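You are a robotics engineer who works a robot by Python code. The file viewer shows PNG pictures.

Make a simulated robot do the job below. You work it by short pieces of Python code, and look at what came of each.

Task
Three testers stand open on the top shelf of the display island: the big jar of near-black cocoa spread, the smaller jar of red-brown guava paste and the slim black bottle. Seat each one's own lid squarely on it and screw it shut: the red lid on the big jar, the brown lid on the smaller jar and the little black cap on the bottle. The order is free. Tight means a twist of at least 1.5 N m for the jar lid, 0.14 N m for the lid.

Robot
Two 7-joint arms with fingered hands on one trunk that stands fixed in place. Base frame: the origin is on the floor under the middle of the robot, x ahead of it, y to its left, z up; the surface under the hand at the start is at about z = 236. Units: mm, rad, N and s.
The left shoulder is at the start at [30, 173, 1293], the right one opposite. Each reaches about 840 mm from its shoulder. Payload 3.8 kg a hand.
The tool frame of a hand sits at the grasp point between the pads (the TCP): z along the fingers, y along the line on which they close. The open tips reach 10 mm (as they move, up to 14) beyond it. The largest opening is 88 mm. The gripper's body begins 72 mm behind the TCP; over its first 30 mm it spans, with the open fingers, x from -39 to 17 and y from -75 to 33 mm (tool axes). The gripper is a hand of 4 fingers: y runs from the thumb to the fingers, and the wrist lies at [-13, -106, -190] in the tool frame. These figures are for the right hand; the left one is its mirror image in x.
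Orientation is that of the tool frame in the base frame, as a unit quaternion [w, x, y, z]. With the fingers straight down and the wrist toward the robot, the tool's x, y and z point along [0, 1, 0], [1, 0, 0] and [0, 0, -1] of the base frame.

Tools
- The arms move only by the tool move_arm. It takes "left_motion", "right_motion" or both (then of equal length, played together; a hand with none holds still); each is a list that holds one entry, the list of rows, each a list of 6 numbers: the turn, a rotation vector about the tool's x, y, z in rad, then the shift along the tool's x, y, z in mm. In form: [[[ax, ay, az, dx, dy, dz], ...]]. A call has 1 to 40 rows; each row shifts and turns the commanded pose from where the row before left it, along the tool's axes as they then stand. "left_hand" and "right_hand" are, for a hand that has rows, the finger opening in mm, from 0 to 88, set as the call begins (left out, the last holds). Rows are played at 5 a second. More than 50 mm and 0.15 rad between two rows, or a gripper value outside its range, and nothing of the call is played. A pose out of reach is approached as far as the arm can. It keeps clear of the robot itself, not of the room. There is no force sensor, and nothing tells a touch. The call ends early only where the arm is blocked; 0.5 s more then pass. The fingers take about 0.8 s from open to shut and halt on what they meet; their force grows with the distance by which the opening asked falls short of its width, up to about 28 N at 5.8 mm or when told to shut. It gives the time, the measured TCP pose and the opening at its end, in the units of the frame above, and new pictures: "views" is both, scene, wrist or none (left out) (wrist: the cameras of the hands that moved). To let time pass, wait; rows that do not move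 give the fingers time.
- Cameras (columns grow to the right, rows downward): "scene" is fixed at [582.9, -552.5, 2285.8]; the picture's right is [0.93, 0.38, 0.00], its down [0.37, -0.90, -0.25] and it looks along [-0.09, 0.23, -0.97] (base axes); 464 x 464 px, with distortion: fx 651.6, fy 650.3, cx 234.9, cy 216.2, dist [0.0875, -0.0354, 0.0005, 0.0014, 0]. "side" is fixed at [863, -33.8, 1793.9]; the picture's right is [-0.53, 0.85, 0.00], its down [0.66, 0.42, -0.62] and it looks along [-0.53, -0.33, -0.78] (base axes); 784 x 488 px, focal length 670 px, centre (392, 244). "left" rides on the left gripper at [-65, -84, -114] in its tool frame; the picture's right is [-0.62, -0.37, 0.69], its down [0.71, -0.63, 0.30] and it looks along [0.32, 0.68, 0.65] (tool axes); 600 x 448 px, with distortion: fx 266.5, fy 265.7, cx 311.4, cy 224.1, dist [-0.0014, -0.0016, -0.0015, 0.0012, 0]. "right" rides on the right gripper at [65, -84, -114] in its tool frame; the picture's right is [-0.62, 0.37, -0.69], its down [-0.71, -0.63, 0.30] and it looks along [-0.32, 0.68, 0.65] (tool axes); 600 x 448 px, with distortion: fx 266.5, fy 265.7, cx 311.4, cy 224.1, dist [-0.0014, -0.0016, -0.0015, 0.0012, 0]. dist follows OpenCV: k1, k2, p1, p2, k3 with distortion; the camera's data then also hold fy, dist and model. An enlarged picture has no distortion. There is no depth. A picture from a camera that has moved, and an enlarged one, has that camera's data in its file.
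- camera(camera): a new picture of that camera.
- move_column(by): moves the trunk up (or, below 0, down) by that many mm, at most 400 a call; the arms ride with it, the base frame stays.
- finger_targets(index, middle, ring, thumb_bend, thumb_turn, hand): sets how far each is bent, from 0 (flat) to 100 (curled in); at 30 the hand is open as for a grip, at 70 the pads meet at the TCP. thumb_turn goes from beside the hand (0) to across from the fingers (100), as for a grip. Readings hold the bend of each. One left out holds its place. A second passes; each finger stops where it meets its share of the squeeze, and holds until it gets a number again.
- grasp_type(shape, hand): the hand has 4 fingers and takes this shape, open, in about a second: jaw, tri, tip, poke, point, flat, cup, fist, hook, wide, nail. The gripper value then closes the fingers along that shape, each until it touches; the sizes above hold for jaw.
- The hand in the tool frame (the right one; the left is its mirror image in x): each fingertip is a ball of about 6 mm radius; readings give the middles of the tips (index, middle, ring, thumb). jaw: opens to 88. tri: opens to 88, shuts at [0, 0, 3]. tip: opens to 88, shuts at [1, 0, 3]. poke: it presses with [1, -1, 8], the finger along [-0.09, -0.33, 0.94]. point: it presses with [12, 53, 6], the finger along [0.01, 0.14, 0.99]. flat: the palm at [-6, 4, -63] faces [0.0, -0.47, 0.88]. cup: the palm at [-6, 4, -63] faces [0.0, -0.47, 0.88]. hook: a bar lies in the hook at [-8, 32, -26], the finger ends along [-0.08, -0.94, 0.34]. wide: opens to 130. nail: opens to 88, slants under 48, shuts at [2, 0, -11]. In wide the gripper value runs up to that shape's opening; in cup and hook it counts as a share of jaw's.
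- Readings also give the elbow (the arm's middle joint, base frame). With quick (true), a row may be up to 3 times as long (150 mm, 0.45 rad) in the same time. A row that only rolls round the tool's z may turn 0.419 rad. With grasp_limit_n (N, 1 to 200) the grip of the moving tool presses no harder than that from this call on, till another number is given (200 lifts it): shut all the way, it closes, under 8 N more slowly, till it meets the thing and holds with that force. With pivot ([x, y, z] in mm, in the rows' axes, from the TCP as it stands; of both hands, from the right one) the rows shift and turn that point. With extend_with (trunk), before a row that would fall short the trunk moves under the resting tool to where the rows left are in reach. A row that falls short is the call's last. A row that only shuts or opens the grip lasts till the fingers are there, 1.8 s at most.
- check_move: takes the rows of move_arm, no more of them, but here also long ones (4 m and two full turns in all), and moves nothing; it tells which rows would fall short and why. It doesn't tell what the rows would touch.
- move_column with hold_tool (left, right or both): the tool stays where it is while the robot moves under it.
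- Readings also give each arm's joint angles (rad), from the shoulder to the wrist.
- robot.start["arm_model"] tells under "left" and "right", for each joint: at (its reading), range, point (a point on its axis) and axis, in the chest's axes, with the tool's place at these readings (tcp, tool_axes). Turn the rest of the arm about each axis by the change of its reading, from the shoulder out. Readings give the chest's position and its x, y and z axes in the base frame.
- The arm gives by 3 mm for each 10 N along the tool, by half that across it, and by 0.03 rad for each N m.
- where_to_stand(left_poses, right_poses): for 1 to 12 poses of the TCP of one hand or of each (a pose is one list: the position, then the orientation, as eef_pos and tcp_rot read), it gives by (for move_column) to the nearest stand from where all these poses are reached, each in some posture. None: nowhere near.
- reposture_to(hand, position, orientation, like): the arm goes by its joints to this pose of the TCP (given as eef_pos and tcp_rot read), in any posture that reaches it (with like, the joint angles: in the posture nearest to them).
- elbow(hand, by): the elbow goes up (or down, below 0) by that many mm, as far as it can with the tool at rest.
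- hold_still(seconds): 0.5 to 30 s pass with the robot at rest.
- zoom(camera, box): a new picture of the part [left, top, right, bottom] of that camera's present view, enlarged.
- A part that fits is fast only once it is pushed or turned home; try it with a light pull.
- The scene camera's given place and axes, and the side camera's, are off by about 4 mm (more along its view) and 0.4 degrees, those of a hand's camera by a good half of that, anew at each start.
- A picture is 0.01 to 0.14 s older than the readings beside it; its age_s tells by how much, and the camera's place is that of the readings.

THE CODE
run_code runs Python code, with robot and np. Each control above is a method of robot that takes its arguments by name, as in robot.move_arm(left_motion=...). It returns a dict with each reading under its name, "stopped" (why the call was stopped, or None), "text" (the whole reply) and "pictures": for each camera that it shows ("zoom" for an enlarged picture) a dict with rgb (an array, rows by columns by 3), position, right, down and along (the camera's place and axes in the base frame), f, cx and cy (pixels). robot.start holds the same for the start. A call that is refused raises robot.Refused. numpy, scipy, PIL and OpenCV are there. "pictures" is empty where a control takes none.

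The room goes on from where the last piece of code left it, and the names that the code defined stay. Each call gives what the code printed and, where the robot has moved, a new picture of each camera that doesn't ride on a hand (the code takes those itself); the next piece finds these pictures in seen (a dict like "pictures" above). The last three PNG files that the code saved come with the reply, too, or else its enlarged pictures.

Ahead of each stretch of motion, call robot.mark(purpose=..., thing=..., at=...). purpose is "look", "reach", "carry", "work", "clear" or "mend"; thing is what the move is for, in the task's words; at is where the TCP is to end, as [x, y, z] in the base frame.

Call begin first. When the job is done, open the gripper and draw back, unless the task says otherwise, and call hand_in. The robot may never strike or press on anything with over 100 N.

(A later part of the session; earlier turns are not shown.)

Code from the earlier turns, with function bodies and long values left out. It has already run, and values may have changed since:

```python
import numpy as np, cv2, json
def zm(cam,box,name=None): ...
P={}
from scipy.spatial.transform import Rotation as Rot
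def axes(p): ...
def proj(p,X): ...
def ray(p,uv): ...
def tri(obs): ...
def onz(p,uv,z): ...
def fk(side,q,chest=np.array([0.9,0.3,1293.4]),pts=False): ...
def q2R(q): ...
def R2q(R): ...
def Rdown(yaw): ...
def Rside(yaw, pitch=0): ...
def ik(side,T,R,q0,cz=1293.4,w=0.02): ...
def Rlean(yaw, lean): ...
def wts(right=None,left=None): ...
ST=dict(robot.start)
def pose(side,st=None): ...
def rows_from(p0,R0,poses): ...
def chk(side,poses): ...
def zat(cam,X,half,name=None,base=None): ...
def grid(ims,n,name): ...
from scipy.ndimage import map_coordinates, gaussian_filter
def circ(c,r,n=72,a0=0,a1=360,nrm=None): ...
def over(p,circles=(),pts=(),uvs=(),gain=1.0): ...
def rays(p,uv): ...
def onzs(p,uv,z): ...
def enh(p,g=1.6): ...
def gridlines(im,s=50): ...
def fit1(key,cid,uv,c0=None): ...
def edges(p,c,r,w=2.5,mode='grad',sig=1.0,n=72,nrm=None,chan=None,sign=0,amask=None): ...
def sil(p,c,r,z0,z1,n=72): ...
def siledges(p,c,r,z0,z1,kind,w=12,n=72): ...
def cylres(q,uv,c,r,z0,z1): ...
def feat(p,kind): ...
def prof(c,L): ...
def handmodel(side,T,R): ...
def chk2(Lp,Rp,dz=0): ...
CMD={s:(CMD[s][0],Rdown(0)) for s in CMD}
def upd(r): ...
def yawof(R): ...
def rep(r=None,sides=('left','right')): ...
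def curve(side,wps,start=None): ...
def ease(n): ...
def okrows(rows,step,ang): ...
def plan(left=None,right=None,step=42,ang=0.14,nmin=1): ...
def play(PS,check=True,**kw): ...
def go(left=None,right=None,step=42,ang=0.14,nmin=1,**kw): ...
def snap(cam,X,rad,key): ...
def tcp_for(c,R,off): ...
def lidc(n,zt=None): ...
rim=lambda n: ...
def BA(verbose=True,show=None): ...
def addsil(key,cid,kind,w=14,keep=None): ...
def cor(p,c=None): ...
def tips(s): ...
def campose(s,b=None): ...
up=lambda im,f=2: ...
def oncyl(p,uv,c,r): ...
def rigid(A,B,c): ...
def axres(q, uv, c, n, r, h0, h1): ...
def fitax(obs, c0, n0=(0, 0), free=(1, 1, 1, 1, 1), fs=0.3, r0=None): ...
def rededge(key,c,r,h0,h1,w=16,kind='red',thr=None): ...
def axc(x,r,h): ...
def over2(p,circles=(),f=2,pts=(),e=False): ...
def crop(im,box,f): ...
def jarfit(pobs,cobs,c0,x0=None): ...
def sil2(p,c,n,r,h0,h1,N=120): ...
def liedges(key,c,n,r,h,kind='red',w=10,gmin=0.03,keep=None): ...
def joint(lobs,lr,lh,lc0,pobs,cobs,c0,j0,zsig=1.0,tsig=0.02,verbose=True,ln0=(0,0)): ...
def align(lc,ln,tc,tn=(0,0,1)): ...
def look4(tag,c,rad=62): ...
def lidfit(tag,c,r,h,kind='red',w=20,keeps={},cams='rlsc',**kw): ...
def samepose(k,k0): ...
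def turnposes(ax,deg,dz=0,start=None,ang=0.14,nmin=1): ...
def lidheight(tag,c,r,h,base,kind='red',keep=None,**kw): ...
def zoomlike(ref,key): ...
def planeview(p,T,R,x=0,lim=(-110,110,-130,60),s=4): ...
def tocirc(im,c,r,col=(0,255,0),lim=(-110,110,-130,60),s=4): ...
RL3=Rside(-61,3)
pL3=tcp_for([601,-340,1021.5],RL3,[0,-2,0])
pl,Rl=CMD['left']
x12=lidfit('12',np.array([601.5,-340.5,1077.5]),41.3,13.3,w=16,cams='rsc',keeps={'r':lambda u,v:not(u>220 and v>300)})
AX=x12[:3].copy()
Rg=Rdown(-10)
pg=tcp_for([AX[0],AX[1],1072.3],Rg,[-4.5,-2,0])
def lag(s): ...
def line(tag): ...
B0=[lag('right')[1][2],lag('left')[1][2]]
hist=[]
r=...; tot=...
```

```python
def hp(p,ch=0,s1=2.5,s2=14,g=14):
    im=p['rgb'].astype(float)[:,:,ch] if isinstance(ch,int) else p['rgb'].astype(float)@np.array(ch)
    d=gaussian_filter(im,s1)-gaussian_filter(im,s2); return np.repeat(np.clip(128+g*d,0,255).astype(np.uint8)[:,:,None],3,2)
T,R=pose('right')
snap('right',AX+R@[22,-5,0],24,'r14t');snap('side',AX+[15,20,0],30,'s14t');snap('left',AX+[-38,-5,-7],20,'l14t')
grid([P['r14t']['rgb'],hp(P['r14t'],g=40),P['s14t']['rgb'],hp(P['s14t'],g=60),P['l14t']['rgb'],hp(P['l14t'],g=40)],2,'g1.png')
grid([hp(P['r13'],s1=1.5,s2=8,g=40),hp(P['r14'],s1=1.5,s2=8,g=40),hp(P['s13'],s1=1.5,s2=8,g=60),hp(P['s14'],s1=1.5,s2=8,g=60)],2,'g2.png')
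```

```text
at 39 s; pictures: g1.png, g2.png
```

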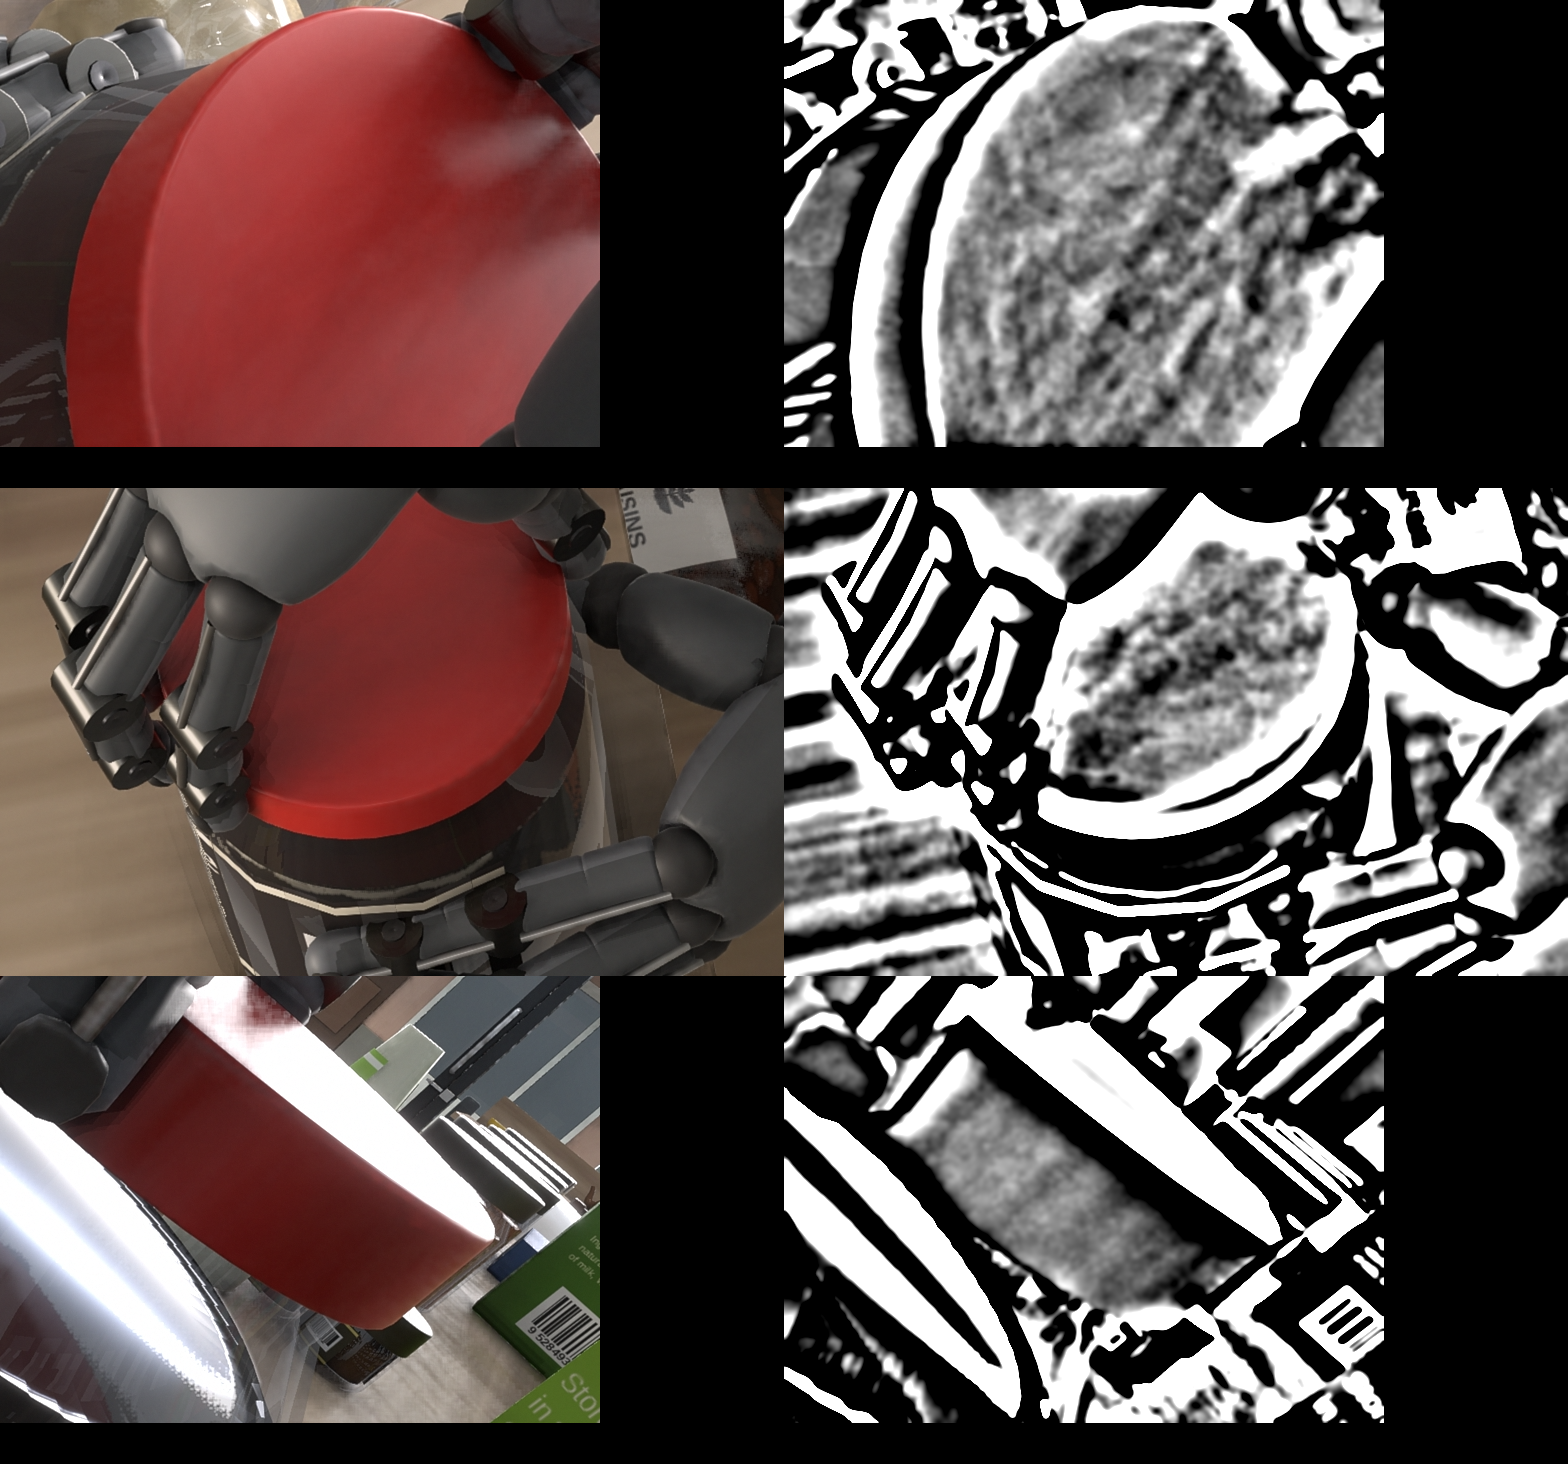

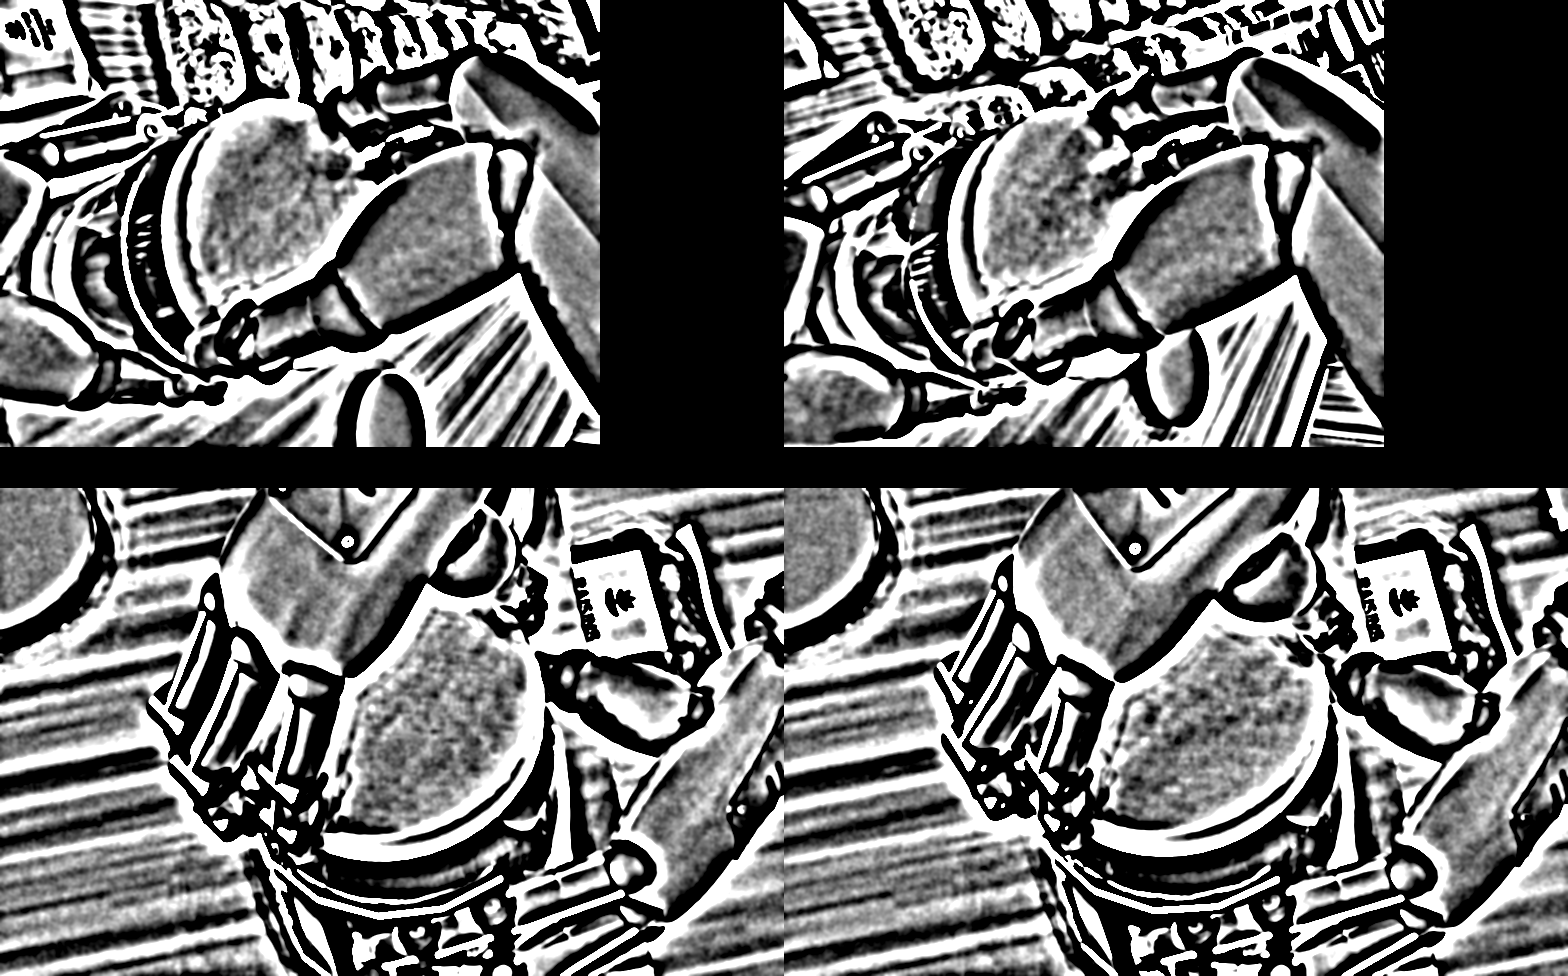

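```python
from scipy.ndimage import binary_erosion, rotate as ndrot
from scipy.signal import fftconvolve
def topview(p,c,R=40,s=4):
    g=np.arange(-R,R,1/s);Xg,Yg=np.meshgrid(g,-g);X=np.stack([Xg.ravel()+c[0],Yg.ravel()+c[1],np.full(Xg.size,c[2])],1)
    uv=(proj(cor(p),X)-0.5).astype(np.float32)
    im=cv2.remap(p['rgb'].astype(np.float32),uv[:,0].reshape(Xg.shape),uv[:,1].reshape(Xg.shape),cv2.INTER_LINEAR)
    return im,np.hypot(Xg,Yg)
def tex(p,c,rr=36,s1=2,s2=7,kind='red'):
    im,rad=topview(p,c); m=(rad<rr)
    if kind=='red': m&=(im[:,:,0]>1.5*im[:,:,1]+5)
    m=binary_erosion(m,iterations=10); L=np.log(im[:,:,0]+1); w=m.astype(float)
    nb=lambda s:gaussian_filter(L*w,s)/(gaussian_filter(w,s)+1e-6)
    d=(nb(s1)-nb(s2))*w; sd=1.48*np.median(abs(d[m])); return np.clip(d/sd,-2,2),w
def relturn(a,b,angs=np.arange(-30,30.1,1),sh=10):
    (da,wa),(db,wb)=a,b;out=[]
    for t in angs:
        M=cv2.getRotationMatrix2D((160,160),t,1);d=cv2.warpAffine(da,M,(320,320));w=cv2.warpAffine(wa,M,(320,320))
        cc=fftconvolve(db,d[::-1,::-1],'same')[160-sh:161+sh,160-sh:161+sh];n=fftconvolve(wb,w[::-1,::-1],'same')[160-sh:161+sh,160-sh:161+sh]
        z=cc/np.maximum(n,3000);i=np.unravel_index(z.argmax(),z.shape);out.append((round(float(z.max()),2),float(t),(int(i[1]-sh),int(i[0]-sh)),int(n[i])))
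    return sorted(out,reverse=True)[:4],np.median([o[0] for o in out])
c=np.array([601.9,-339.8,1078.])
TX={k:tex(P[k],c) for k in('r12','r13','r14','r14t','s12','s13','s14','s14t')}
for a,b in(('r14','r14t'),('s14','s14t'),('r14t','s14t'),('r12','r13'),('s12','s13'),('r13','r14'),('s13','s14'),('r12','r14t')): print(a,b,relturn(TX[a],TX[b]))
grid([np.repeat((128+60*TX[k][0]).astype(np.uint8)[:,:,None],3,2) for k in TX],4,'g1.png')
```

```text
r14 r14t ([(0.76, 0.0, (0, -1), 33312), (0.74, 1.0, (0, 0), 33274), (0.74, -1.0, (0, -2), 33223), (0.7, 2.0, (0, 2), 32931)], np.float64(0.22))
s14 s14t ([(0.6, 0.0, (1, 2), 35441), (0.6, -1.0, (0, 2), 35456), (0.58, 1.0, (1, 2), 35435), (0.58, -2.0, (-1, 2), 35349)], np.float64(0.19))
r14t s14t ([(0.46, 0.0, (-2, -5), 28252), (0.46, -1.0, (-2, -6), 28092), (0.45, -2.0, (-2, -6), 27969), (0.43, 1.0, (-1, -4), 28320)], np.float64(0.19))
r12 r13 ([(0.17, 12.0, (2, 2), 39000), (0.16, 14.0, (3, 2), 38942), (0.16, 13.0, (3, 2), 38945), (0.16, 11.0, (2, 2), 39002)], np.float64(0.13))
s12 s13 ([(0.15, 15.0, (2, 3), 34165), (0.15, 14.0, (1, 3), 34243), (0.14, 16.0, (2, 3), 34165), (0.14, 13.0, (5, 5), 33350)], np.float64(0.09))
r13 r14 ([(0.3, -16.0, (-3, 0), 36610), (0.3, -17.0, (-4, -1), 36457), (0.29, -18.0, (-4, -2), 36430), (0.28, -15.0, (-2, 0), 36827)], np.float64(0.13))
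s13 s14 ([(0.28, -8.0, (6, 7), 33673), (0.28, -9.0, (3, 6), 33817), (0.28, -10.0, (1, 6), 33794), (0.27, -6.0, (9, 9), 33195)], np.float64(0.14))
r12 r14t ([(0.18, 2.0, (-9, -10), 32034), (0.18, 1.0, (-9, -10), 32035), (0.18, 0.0, (-8, -10), 32201), (0.18, -1.0, (-8, -10), 32200)], np.float64(0.1))
at 39 s; pictures: g1.png
```

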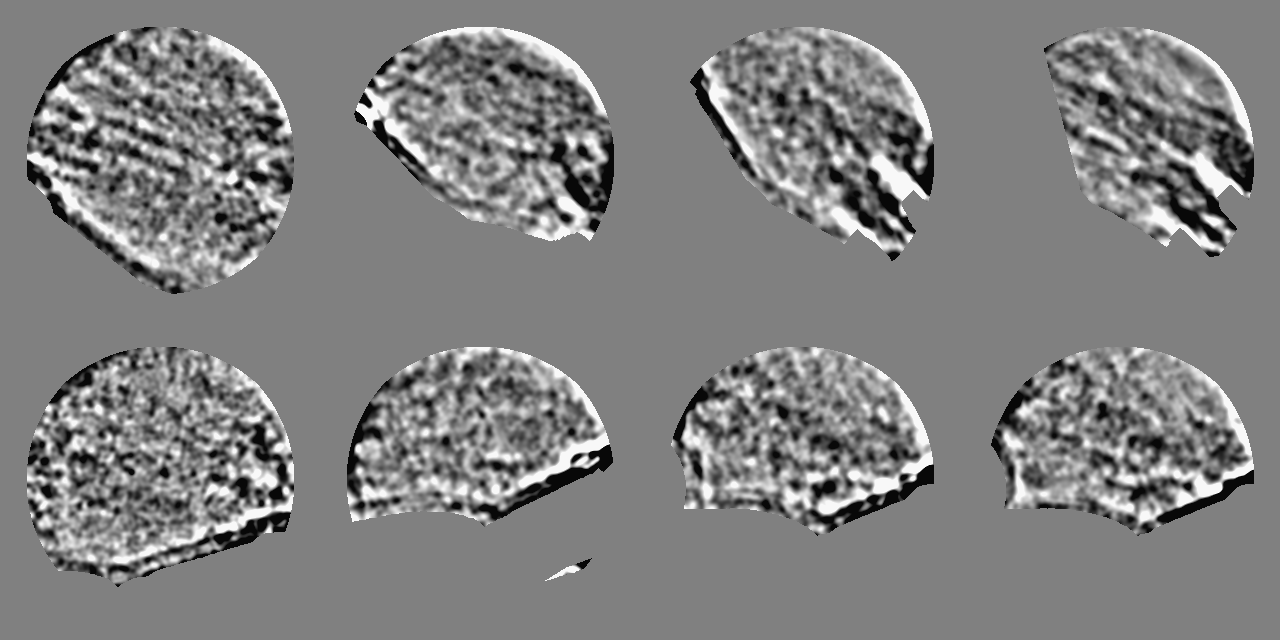

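```python
for d in (3,3,3,3):
    r=play({'right':turnposes(AX,-d,-0.1)});tot+=d
    tr,tl,el=line(str(tot));hist.append(tr); print('     tips',ST['right_fingertips'],ST['left_fingertips'])
    if tr>1.9 or tr<max(hist)-0.25 or np.linalg.norm(el[:2])>3.5: break
rep(r)
look4('15',AX)
grid([P[k]['rgb'] for k in ('r14','r15','s14','s15','l14','l15')],2,'g1.png')
```

```text
17 R [0.4 3.  4.7] [ 0.006 -0.001  0.037] L [0.7 0.5 1.6] [-0.009 -0.004 -0.029] | Nm R 1.20 L 0.99 [39.0, 37.0, 39.0, 38.0, 97.0] [33.0, 36.0, 35.0, 37.0, 98.0]
     tips [[5.8, 39.1, 4.6], [-8.7, 42.0, 3.0], [-22.6, 40.0, 0.2], [2.0, -47.7, 1.8]] [[-4.9, 46.6, 3.6], [9.2, 43.5, 3.7], [22.5, 43.8, 0.8], [0.5, -50.1, 1.0]]
20 R [1.8 3.1 3.9] [ 0.003 -0.005  0.041] L [0.5 0.1 1.6] [-0.008 -0.004 -0.034] | Nm R 1.36 L 1.16 [40.0, 37.0, 39.0, 37.0, 98.0] [33.0, 36.0, 35.0, 37.0, 98.0]
     tips [[6.2, 37.5, 4.0], [-8.7, 42.0, 3.0], [-23.3, 40.7, 0.8], [0.0, -48.2, 1.3]] [[-4.9, 46.6, 3.6], [9.2, 43.5, 3.7], [22.5, 43.8, 0.8], [0.5, -50.1, 1.0]]
23 R [2.1 4.3 3.8] [ 0.004 -0.003  0.043] L [0.5 0.1 1.5] [-0.008 -0.004 -0.034] | Nm R 1.44 L 1.16 [40.0, 37.0, 39.0, 37.0, 98.0] [33.0, 36.0, 35.0, 37.0, 98.0]
     tips [[6.2, 37.5, 4.0], [-7.9, 42.2, 2.8], [-23.3, 40.7, 0.8], [-1.4, -48.0, 0.5]] [[-4.9, 46.6, 3.6], [9.2, 43.5, 3.7], [22.5, 43.8, 0.8], [0.5, -50.1, 1.0]]
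26 R [3.5 5.8 5.1] [ 0.005 -0.004  0.036] L [-0.4 -0.1  0.8] [-0.006 -0.004 -0.025] | Nm R 1.18 L 0.89 [41.0, 38.0, 39.0, 40.0, 92.0] [33.0, 36.0, 36.0, 37.0, 98.0]
     tips [[5.0, 36.3, 4.6], [-8.9, 41.4, 3.0], [-23.0, 40.9, -0.1], [10.9, -42.9, 1.4]] [[-4.9, 46.6, 3.6], [9.2, 43.5, 3.7], [22.5, 43.8, 0.8], [0.5, -50.1, 1.0]]
t 41.5 stopped: None
left [ 602.3 -339.1 1022.3] err [-0.4 -0.1  0.8] rot err(base) [-0.006  -0.0041 -0.0254] w 77.5 bend [33.0, 36.0, 36.0, 37.0, 98.0]
   tips [[-4.9, 46.6, 3.6], [9.2, 43.5, 3.7], [22.5, 43.8, 0.8], [0.5, -50.1, 1.0]] q [-0.935, 1.616, -0.464, 1.051, 0.585, -0.756, 1.374] elbow [231.0, -74.9, 1202.9]
right [ 609.7 -331.6 1075.4] err [3.5 5.8 5.1] rot err(base) [ 0.0045 -0.0044  0.0358] w 72.3 bend [41.0, 38.0, 39.0, 40.0, 92.0]
   tips [[5.0, 36.3, 4.6], [-8.9, 41.4, 3.0], [-23.0, 40.9, -0.1], [10.9, -42.9, 1.4]] q [-0.269, 0.679, -0.637, 1.475, -0.426, 0.428, 0.712] elbow [252.0, -214.9, 1393.5]
chest [1.3, 0.9, 1161.5]
at 41 s; pictures: scene, side, g1.png
```

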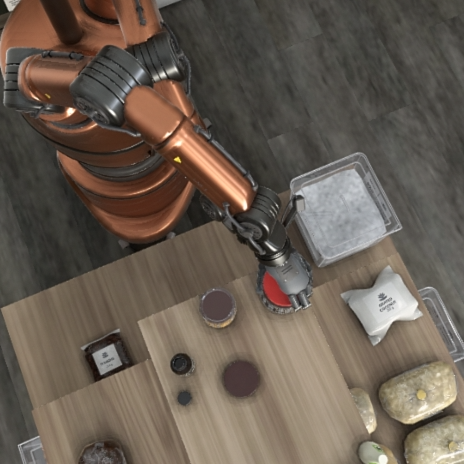

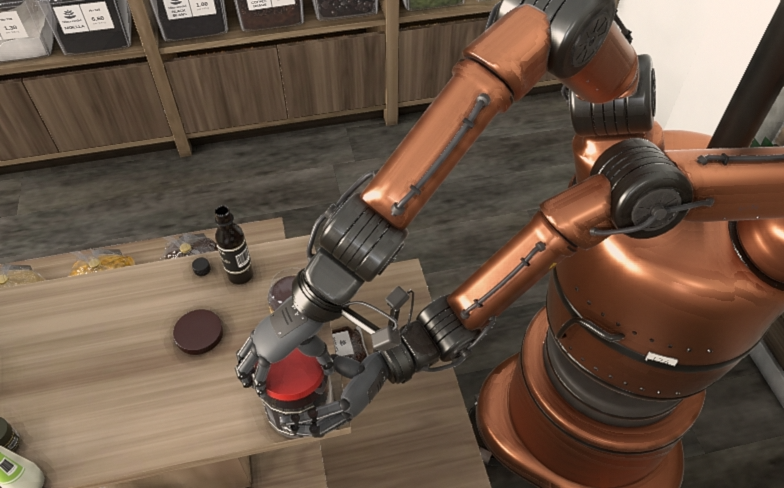

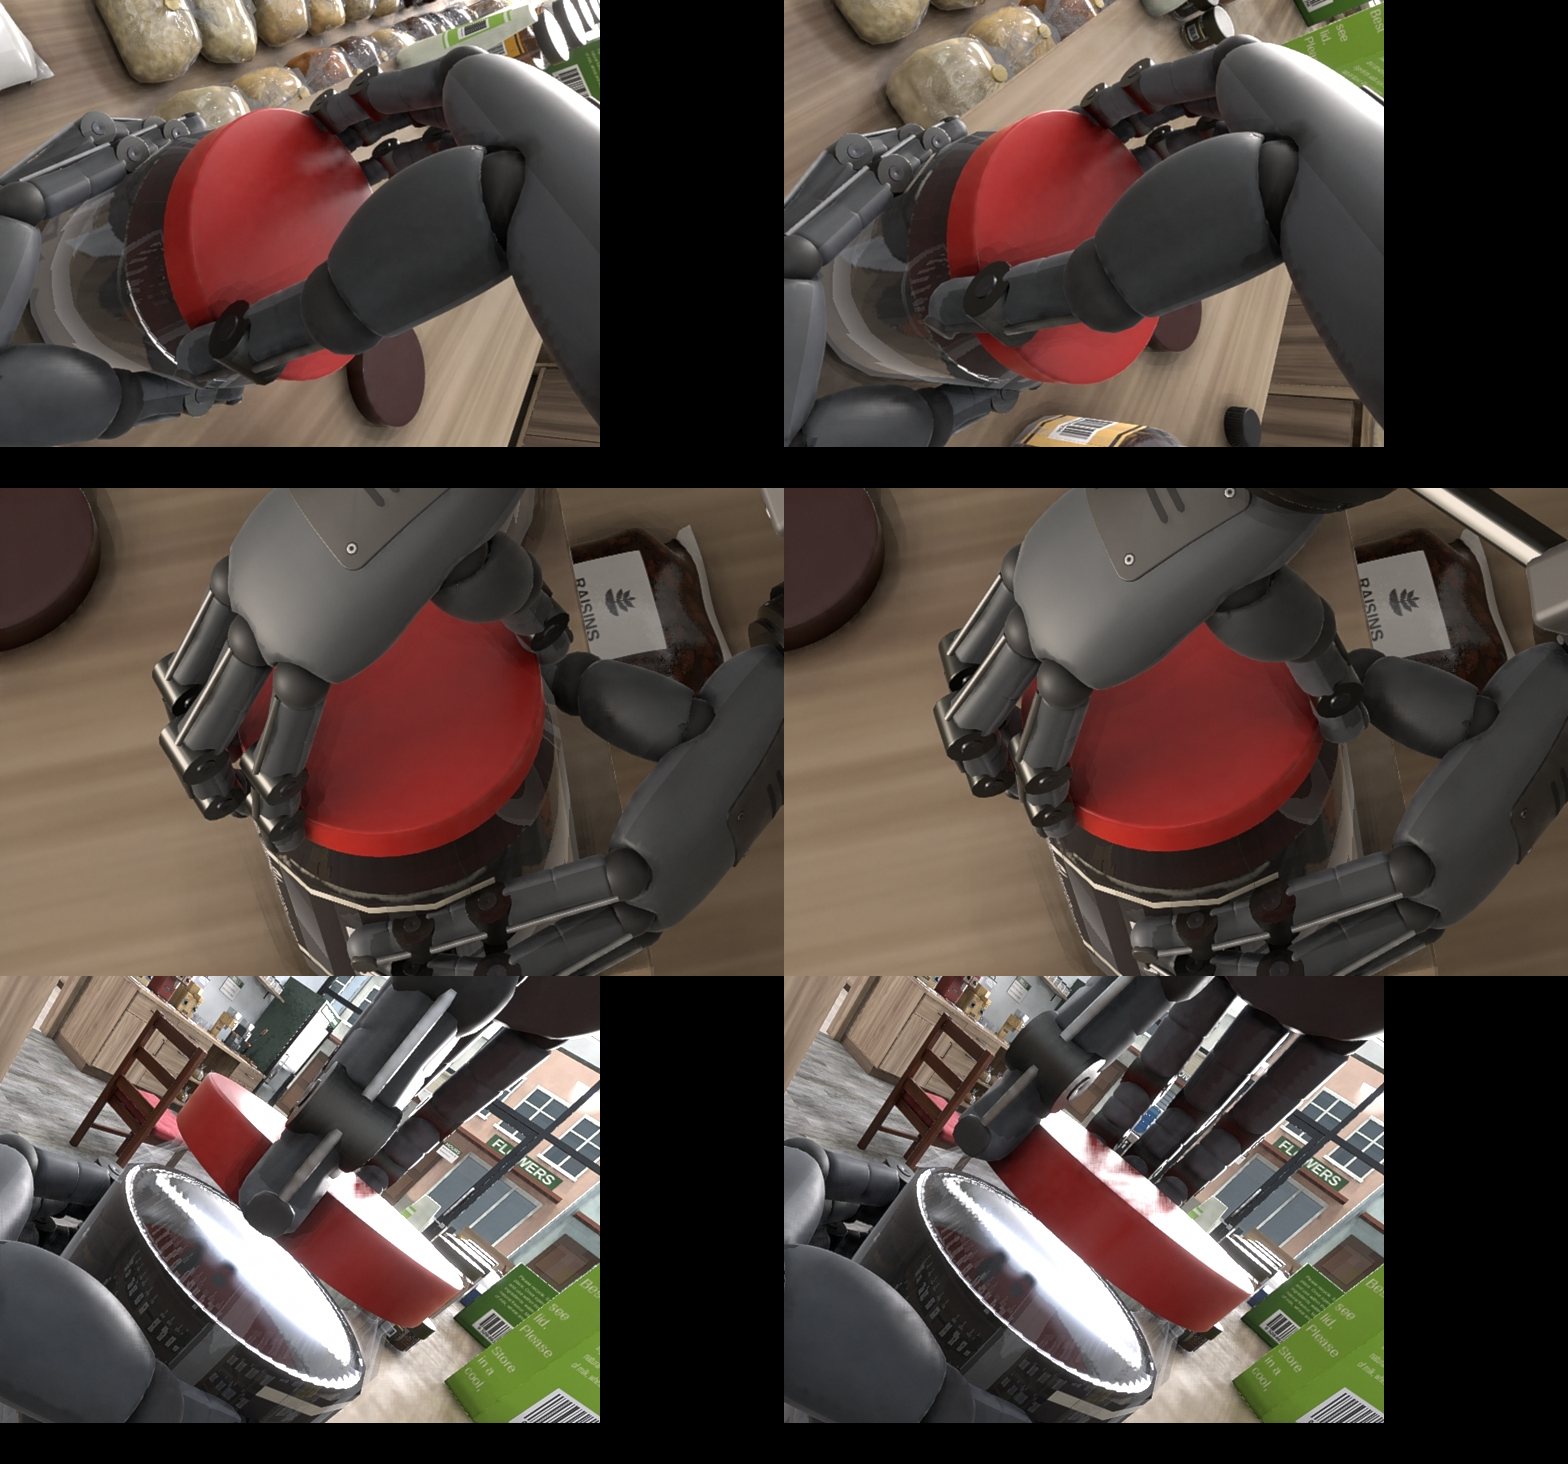

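```python
def tipangles(pos,yaw,tips_,c):
    R=Rdown(yaw);T=np.array(pos)+np.array(tips_)@R.T;d=T[:,:2]-c[:2]
    return np.degrees(np.arctan2(d[:,1],d[:,0])).round(1),np.linalg.norm(d,axis=1).round(1),T[:,2].round(1)
def jarturn(key,uv):
    B=onzs(cor(P[key]),uv,1038.6);return B
def corners(key,guess):
    g=cv2.cvtColor(P[key]['rgb'],cv2.COLOR_RGB2GRAY);return g
cs={}
for t in('13','14','15'):
    cs[t]=lidfit(t,np.array([601.9,-339.8,1078]),41.3,13.3,w=14,cams='sc',keeps={'s':lambda u,v:(u>330 and v>220)})
for t,pos,yaw,tp in(('13',[605.7,-335.2,1075.5],-10+0.02,[[4.9,39.5,4.0],[-10.3,41.6,3.2],[-23.6,39.4,0.1],[0.6,-48,1.6]]),
 ('14',[605.7,-333.9,1075.4],-24+1.98,[[5.8,39.1,4.6],[-8.7,42,3],[-24,40.4,0.4],[-1,-47.8,0.6]]),
 ('15',[609.7,-331.6,1075.4],-36+2.05,[[5,36.3,4.6],[-8.9,41.4,3],[-23,40.9,-0.1],[10.9,-42.9,1.4]])):
    print(t,tipangles(pos,yaw,tp,cs[t]))
grid([crop(P['s'+t]['rgb'],(130,150,530,470),2) for t in('13','14','15')],2,'g1.png')
```

```text
lid top [ 601.45 -339.29 1077.24] tilt% [-2.58 -1.25] [('s13', 0.08, 0.02), ('c13', 0.49, 0.32)]
lid top [ 600.15 -340.29 1076.52] tilt% [-3.37 -1.73] [('s14', 0.07, 0.01), ('c14', 0.49, 0.39)]
lid top [ 598.64 -341.7  1075.26] tilt% [-5.63 -2.87] [('s15', 0.06, 0.01), ('c15', 0.28, 0.01)]
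13 (array([  2.7, -17. , -33.7, 163.1]), array([44.1, 45.4, 46.8, 44.8]), array([1071.5, 1072.3, 1075.4, 1073.9]))
14 (array([ -3.8, -22.9, -42.4, 149.1]), array([44.1, 44.8, 46. , 45.6]), array([1070.8, 1072.4, 1075. , 1074.8]))
15 (array([ -7.8, -26.8, -44.7, 113.2]), array([44.4, 45.3, 45.2, 46.9]), array([1070.8, 1072.4, 1075.5, 1074. ]))
at 41 s; pictures: g1.png
```

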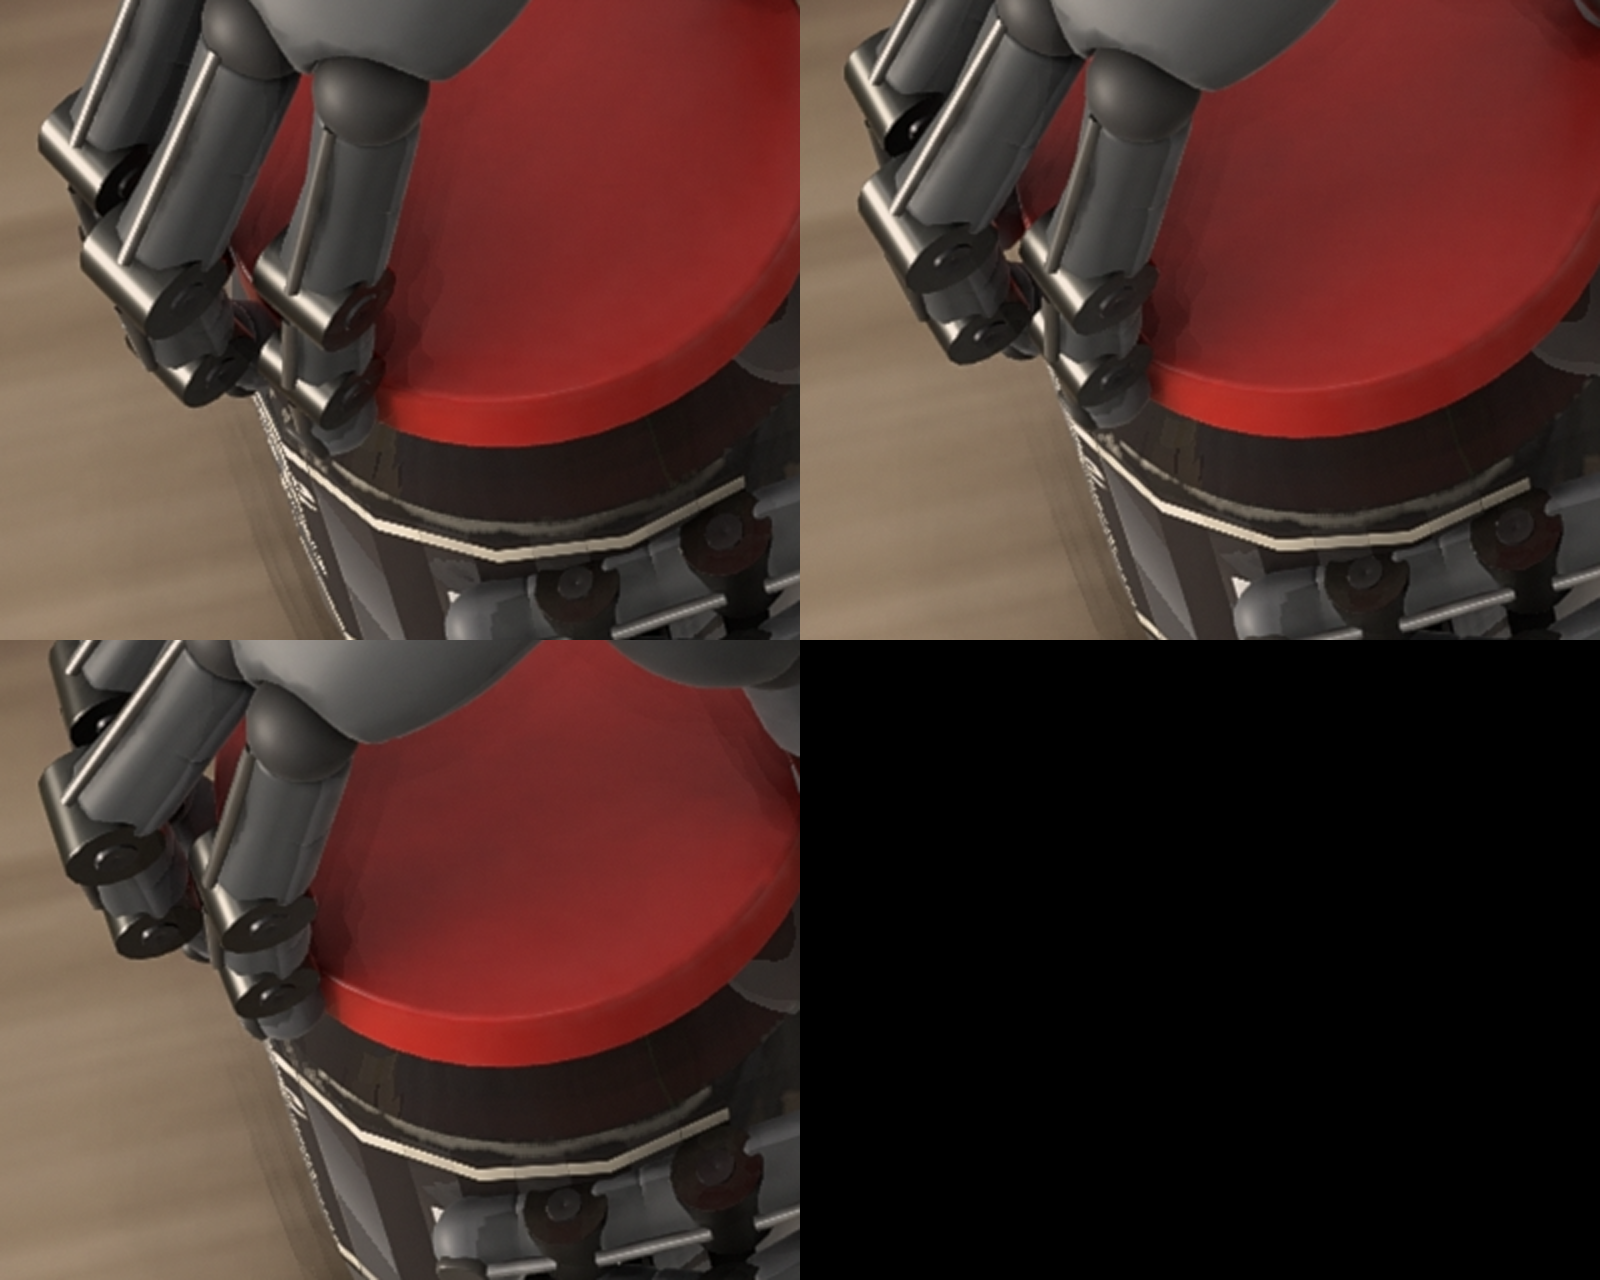

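```python
pm,Rm=pose('right')
Rg=Rdown(15); pg=tcp_for([601.5,-339.5,1070],Rg,[-2,0,0])
robot.mark(purpose='mend',thing='red lid',at=[float(v) for v in pg.round(0)])
PS=plan(right=[(pg,Rg)]); PS['right']=[(CMD['right'][0]+[1,2,2],Rdown(-34))]*2+PS['right']
r=play(PS,right_hand=116); rep(r)
look4('16',[601.5,-339.5,1077])
x16=lidfit('16',np.array([601.5,-339.8,1077.5]),41.3,13.3,w=16,cams='rsc',keeps={'r':lambda u,v:not(u>250 and v>260)})
grid([over(P[k+'16'],[axc(x16,41.3,0),axc(x16,41.3,-13.3)]) for k in 'rlsc'],2,'g1.png')
```

```text
t 44.3 stopped: None
left [ 601.2 -337.1 1022.7] err [-1.5  1.9  1.2] rot err(base) [-0.0038 -0.0042 -0.0007] w 77.5 bend [33.0, 36.0, 35.0, 37.0, 98.0]
   tips [[-4.9, 46.6, 3.6], [9.2, 43.5, 3.7], [22.5, 43.8, 0.8], [0.7, -49.4, 0.5]] q [-0.941, 1.618, -0.464, 1.047, 0.634, -0.757, 1.339] elbow [231.2, -79.1, 1202.9]
right [ 601.6 -336.7 1072.2] err [0.6 0.9 2.2] rot err(base) [0.0052 0.0035 0.002 ] w 116.0 bend [20.0, 21.0, 19.0, 0.0, 100.0]
   tips [[5.3, 63.2, -5.8], [-9.3, 64.1, -5.9], [-22.9, 64.1, -8.7], [0.2, -63.7, -7.8]] q [0.518, 0.613, 0.312, 1.374, -0.216, 0.55, -0.546] elbow [219.1, -346.5, 1356.7]
chest [-0.5, -0.2, 1161.2]
lid top [ 600.87 -338.93 1078.88] tilt% [0.25 1.16] [('r16', 0.15, -0.03), ('s16', 0.37, 0.32), ('c16', 0.5, 0.32)]
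at 44 s; pictures: scene, side, g1.png
```

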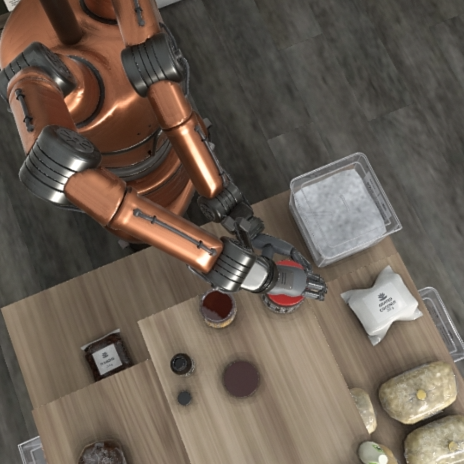

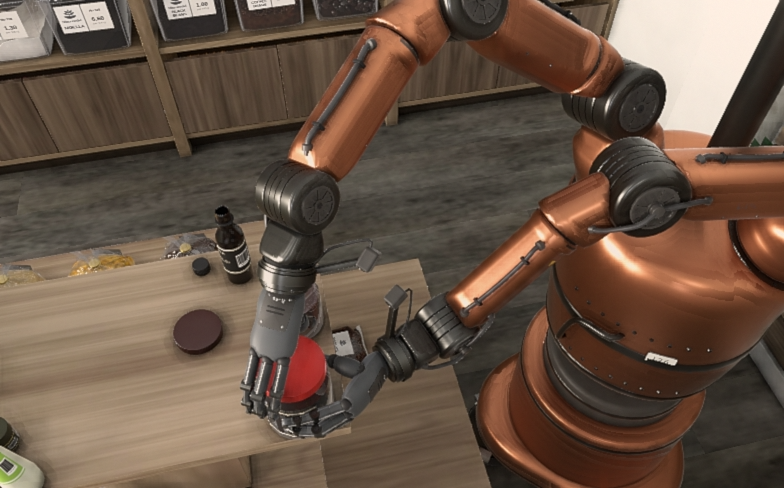

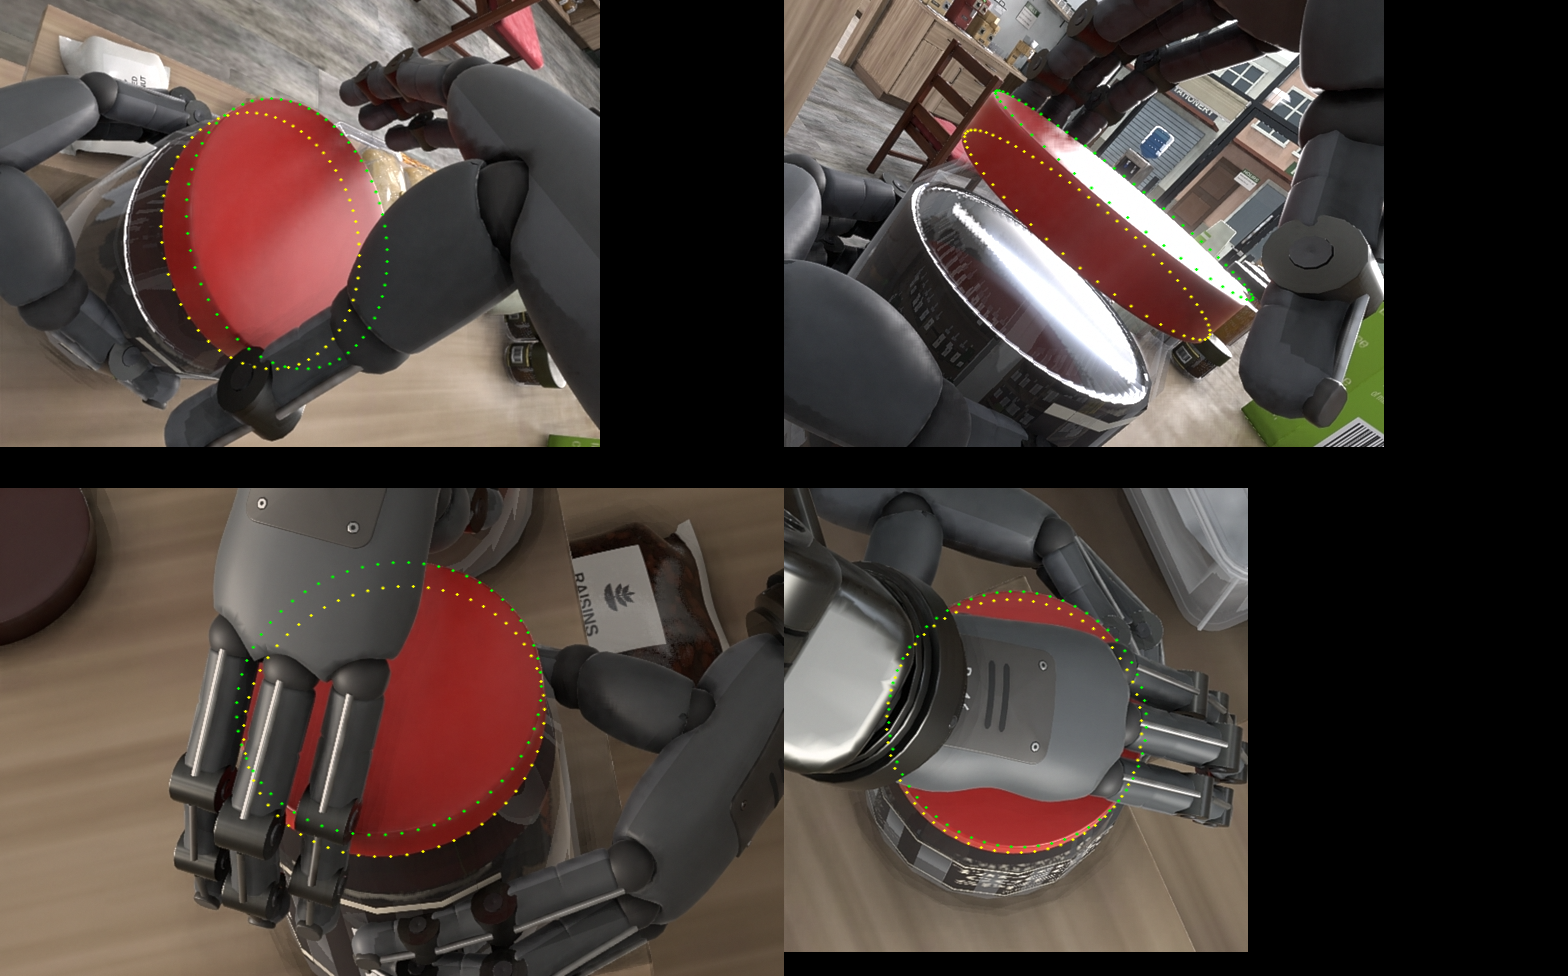

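```python
T,R=pose('right')
snap('right',T+R@[0,0,-28],85,'r16h');snap('left',T+R@[0,-20,-25],75,'l16h')
a=planeview(P['r16h'],T,R,0);b=planeview(P['r16h'],T,R,5);c_=planeview(P['l16h'],T,R,0);d=planeview(P['l16h'],T,R,5)
grid([a,b,c_,d],2,'g1.png')
print(R.T@(x16[:3]-T))
```

```text
[-1.92254494 -1.2999795  -6.68895166]
at 44 s; pictures: g1.png
```

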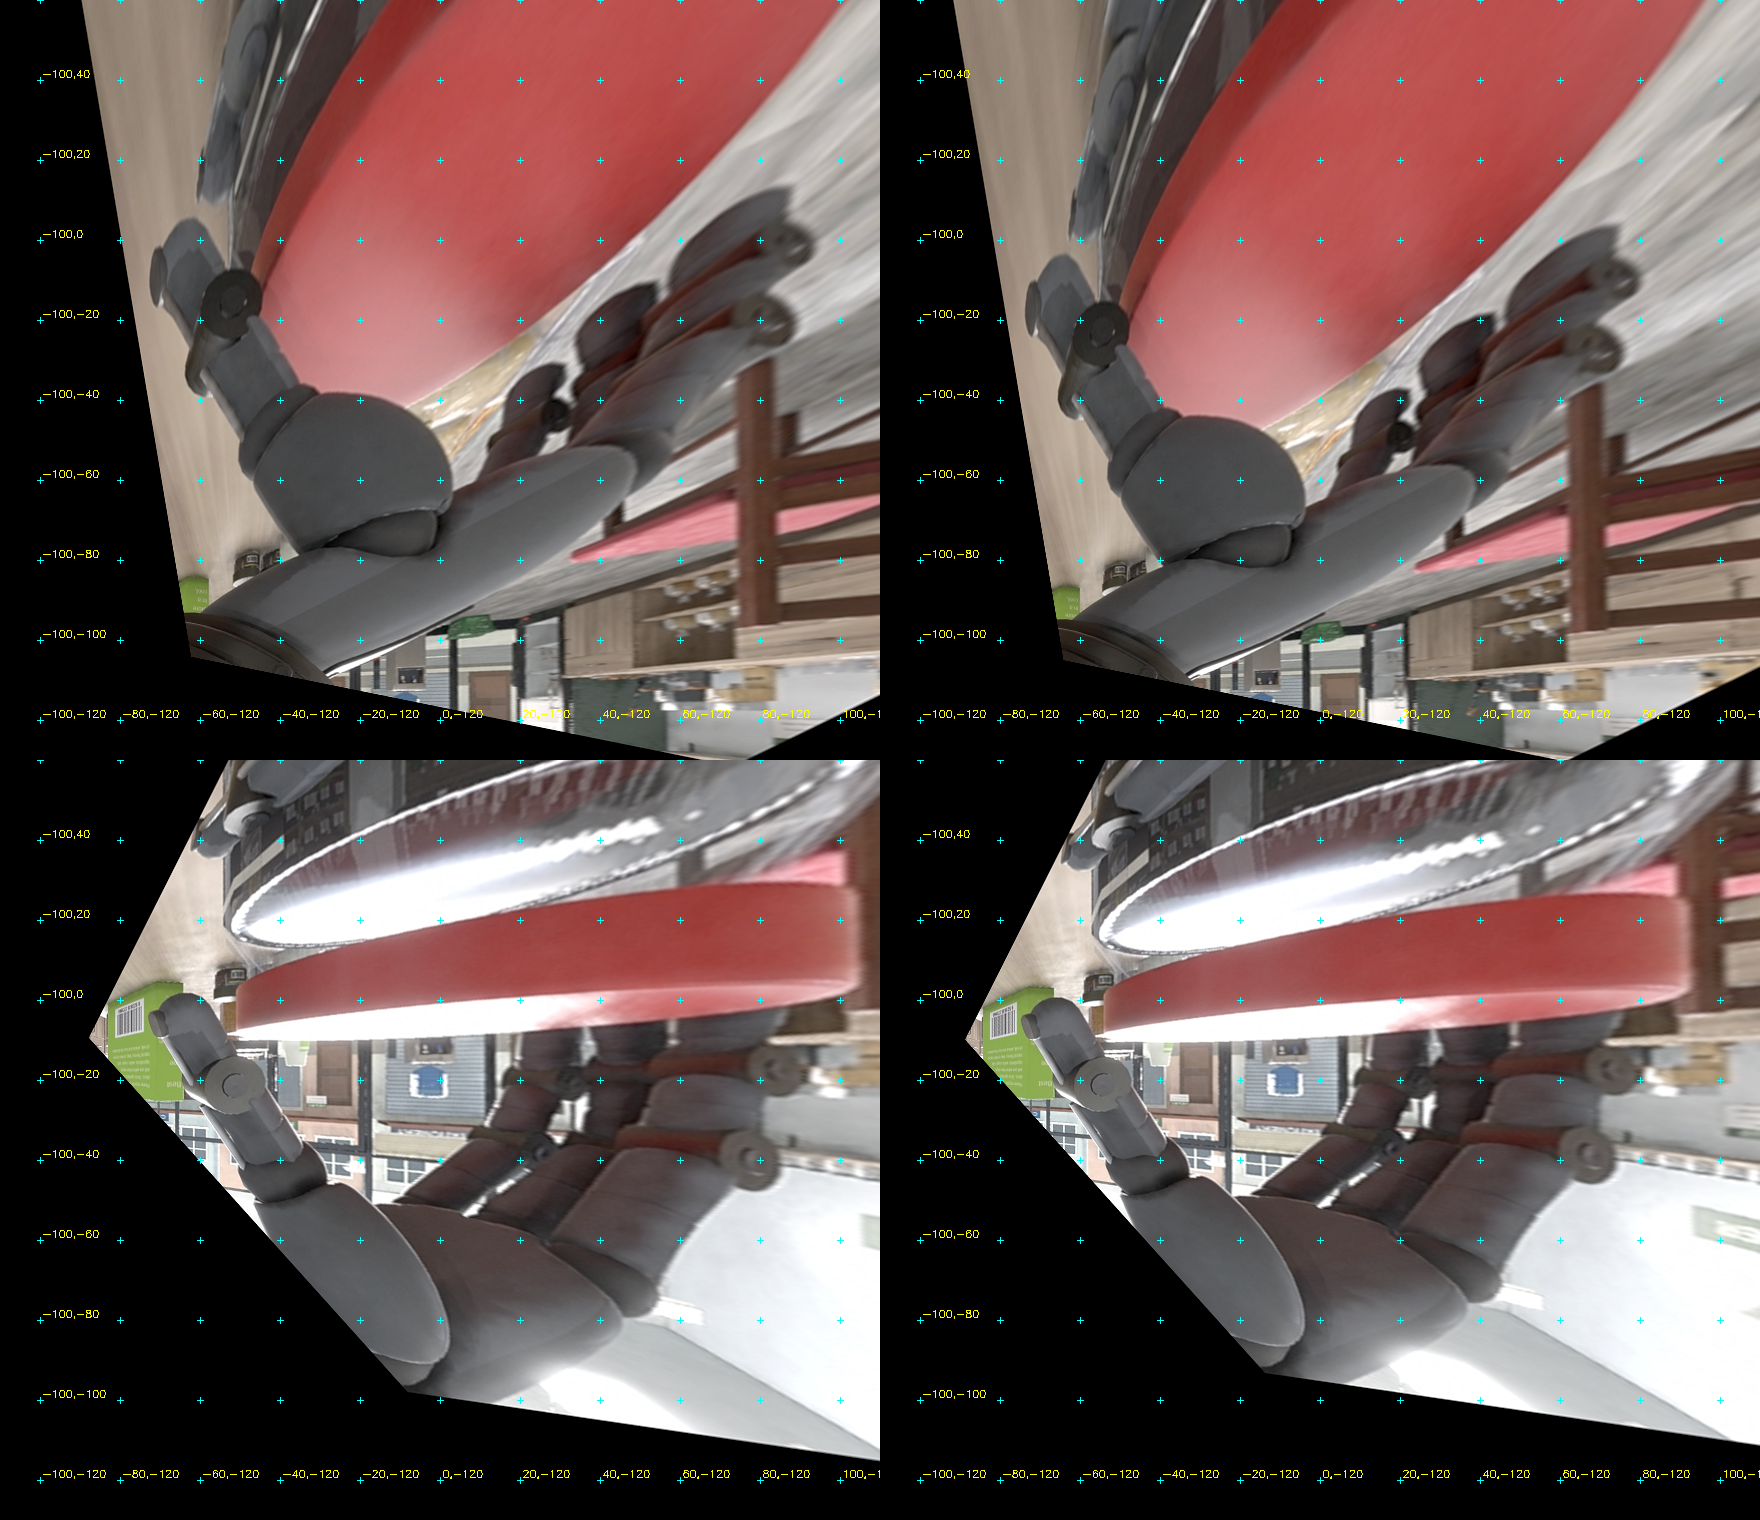

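```python
AX=np.array([601.0,-339.3,1078.3])
pg=tcp_for([AX[0],AX[1],1047.5],Rg,[-2,4.5,0])-[0.6,0.5,0]
robot.mark(purpose='reach',thing='red lid',at=[float(v) for v in pg.round(0)])
r=go(right=[(pg,Rg)],step=12); rep(r,('right',))
r=play({'right':[CMD['right']]},right_hand=98); rep(r)
look4('17',AX-[0,0,8])
grid([P[k+'17']['rgb'] for k in 'rlsc'],2,'g1.png')
print(tipangles(pose('right')[0],yawof(pose('right')[1]),np.array(ST['right_fingertips']),AX))
```

```text
t 45.2 stopped: None
right [ 595.1 -338.  1049.2] err [-0.4  1.   1.7] rot err(base) [ 0.0052  0.0035 -0.0008] w 116.0 bend [20.0, 21.0, 19.0, 0.0, 100.0]
   tips [[5.3, 63.2, -5.8], [-9.3, 64.1, -5.9], [-22.9, 64.1, -8.7], [0.2, -63.7, -7.8]] q [0.545, 0.625, 0.312, 1.426, -0.215, 0.487, -0.564] elbow [219.0, -352.6, 1355.4]
chest [-0.5, -0.1, 1161.2]
t 47.1 stopped: None
left [ 601.2 -337.1 1022.9] err [-1.5  1.9  1.4] rot err(base) [-0.0038 -0.0042 -0.0007] w 78.4 bend [33.0, 36.0, 35.0, 37.0, 98.0]
   tips [[-4.4, 48.3, 3.0], [9.7, 43.3, 4.8], [22.5, 43.8, 0.8], [0.7, -49.4, 0.5]] q [-0.941, 1.62, -0.464, 1.047, 0.634, -0.759, 1.339] elbow [231.2, -79.1, 1202.9]
right [ 595.2 -338.6 1051.3] err [-0.3  0.4  3.8] rot err(base) [ 0.0048 -0.0037  0.002 ] w 99.7 bend [29.0, 30.0, 29.0, 38.0, 98.0]
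   tips [[4.6, 53.9, -2.5], [-9.4, 49.6, 2.3], [-22.4, 52.4, -1.1], [0.0, -41.9, 2.0]] q [0.546, 0.625, 0.316, 1.422, -0.213, 0.489, -0.567] elbow [219.0, -352.6, 1355.4]
chest [-0.7, -0.1, 1161.2]
(array([  23.1,    5.8,   -8.2, -167.5]), array([49. , 44.8, 51.1, 47.4]), array([1053.8, 1049. , 1052.4, 1049.3]))
at 47 s; pictures: scene, side, g1.png
```

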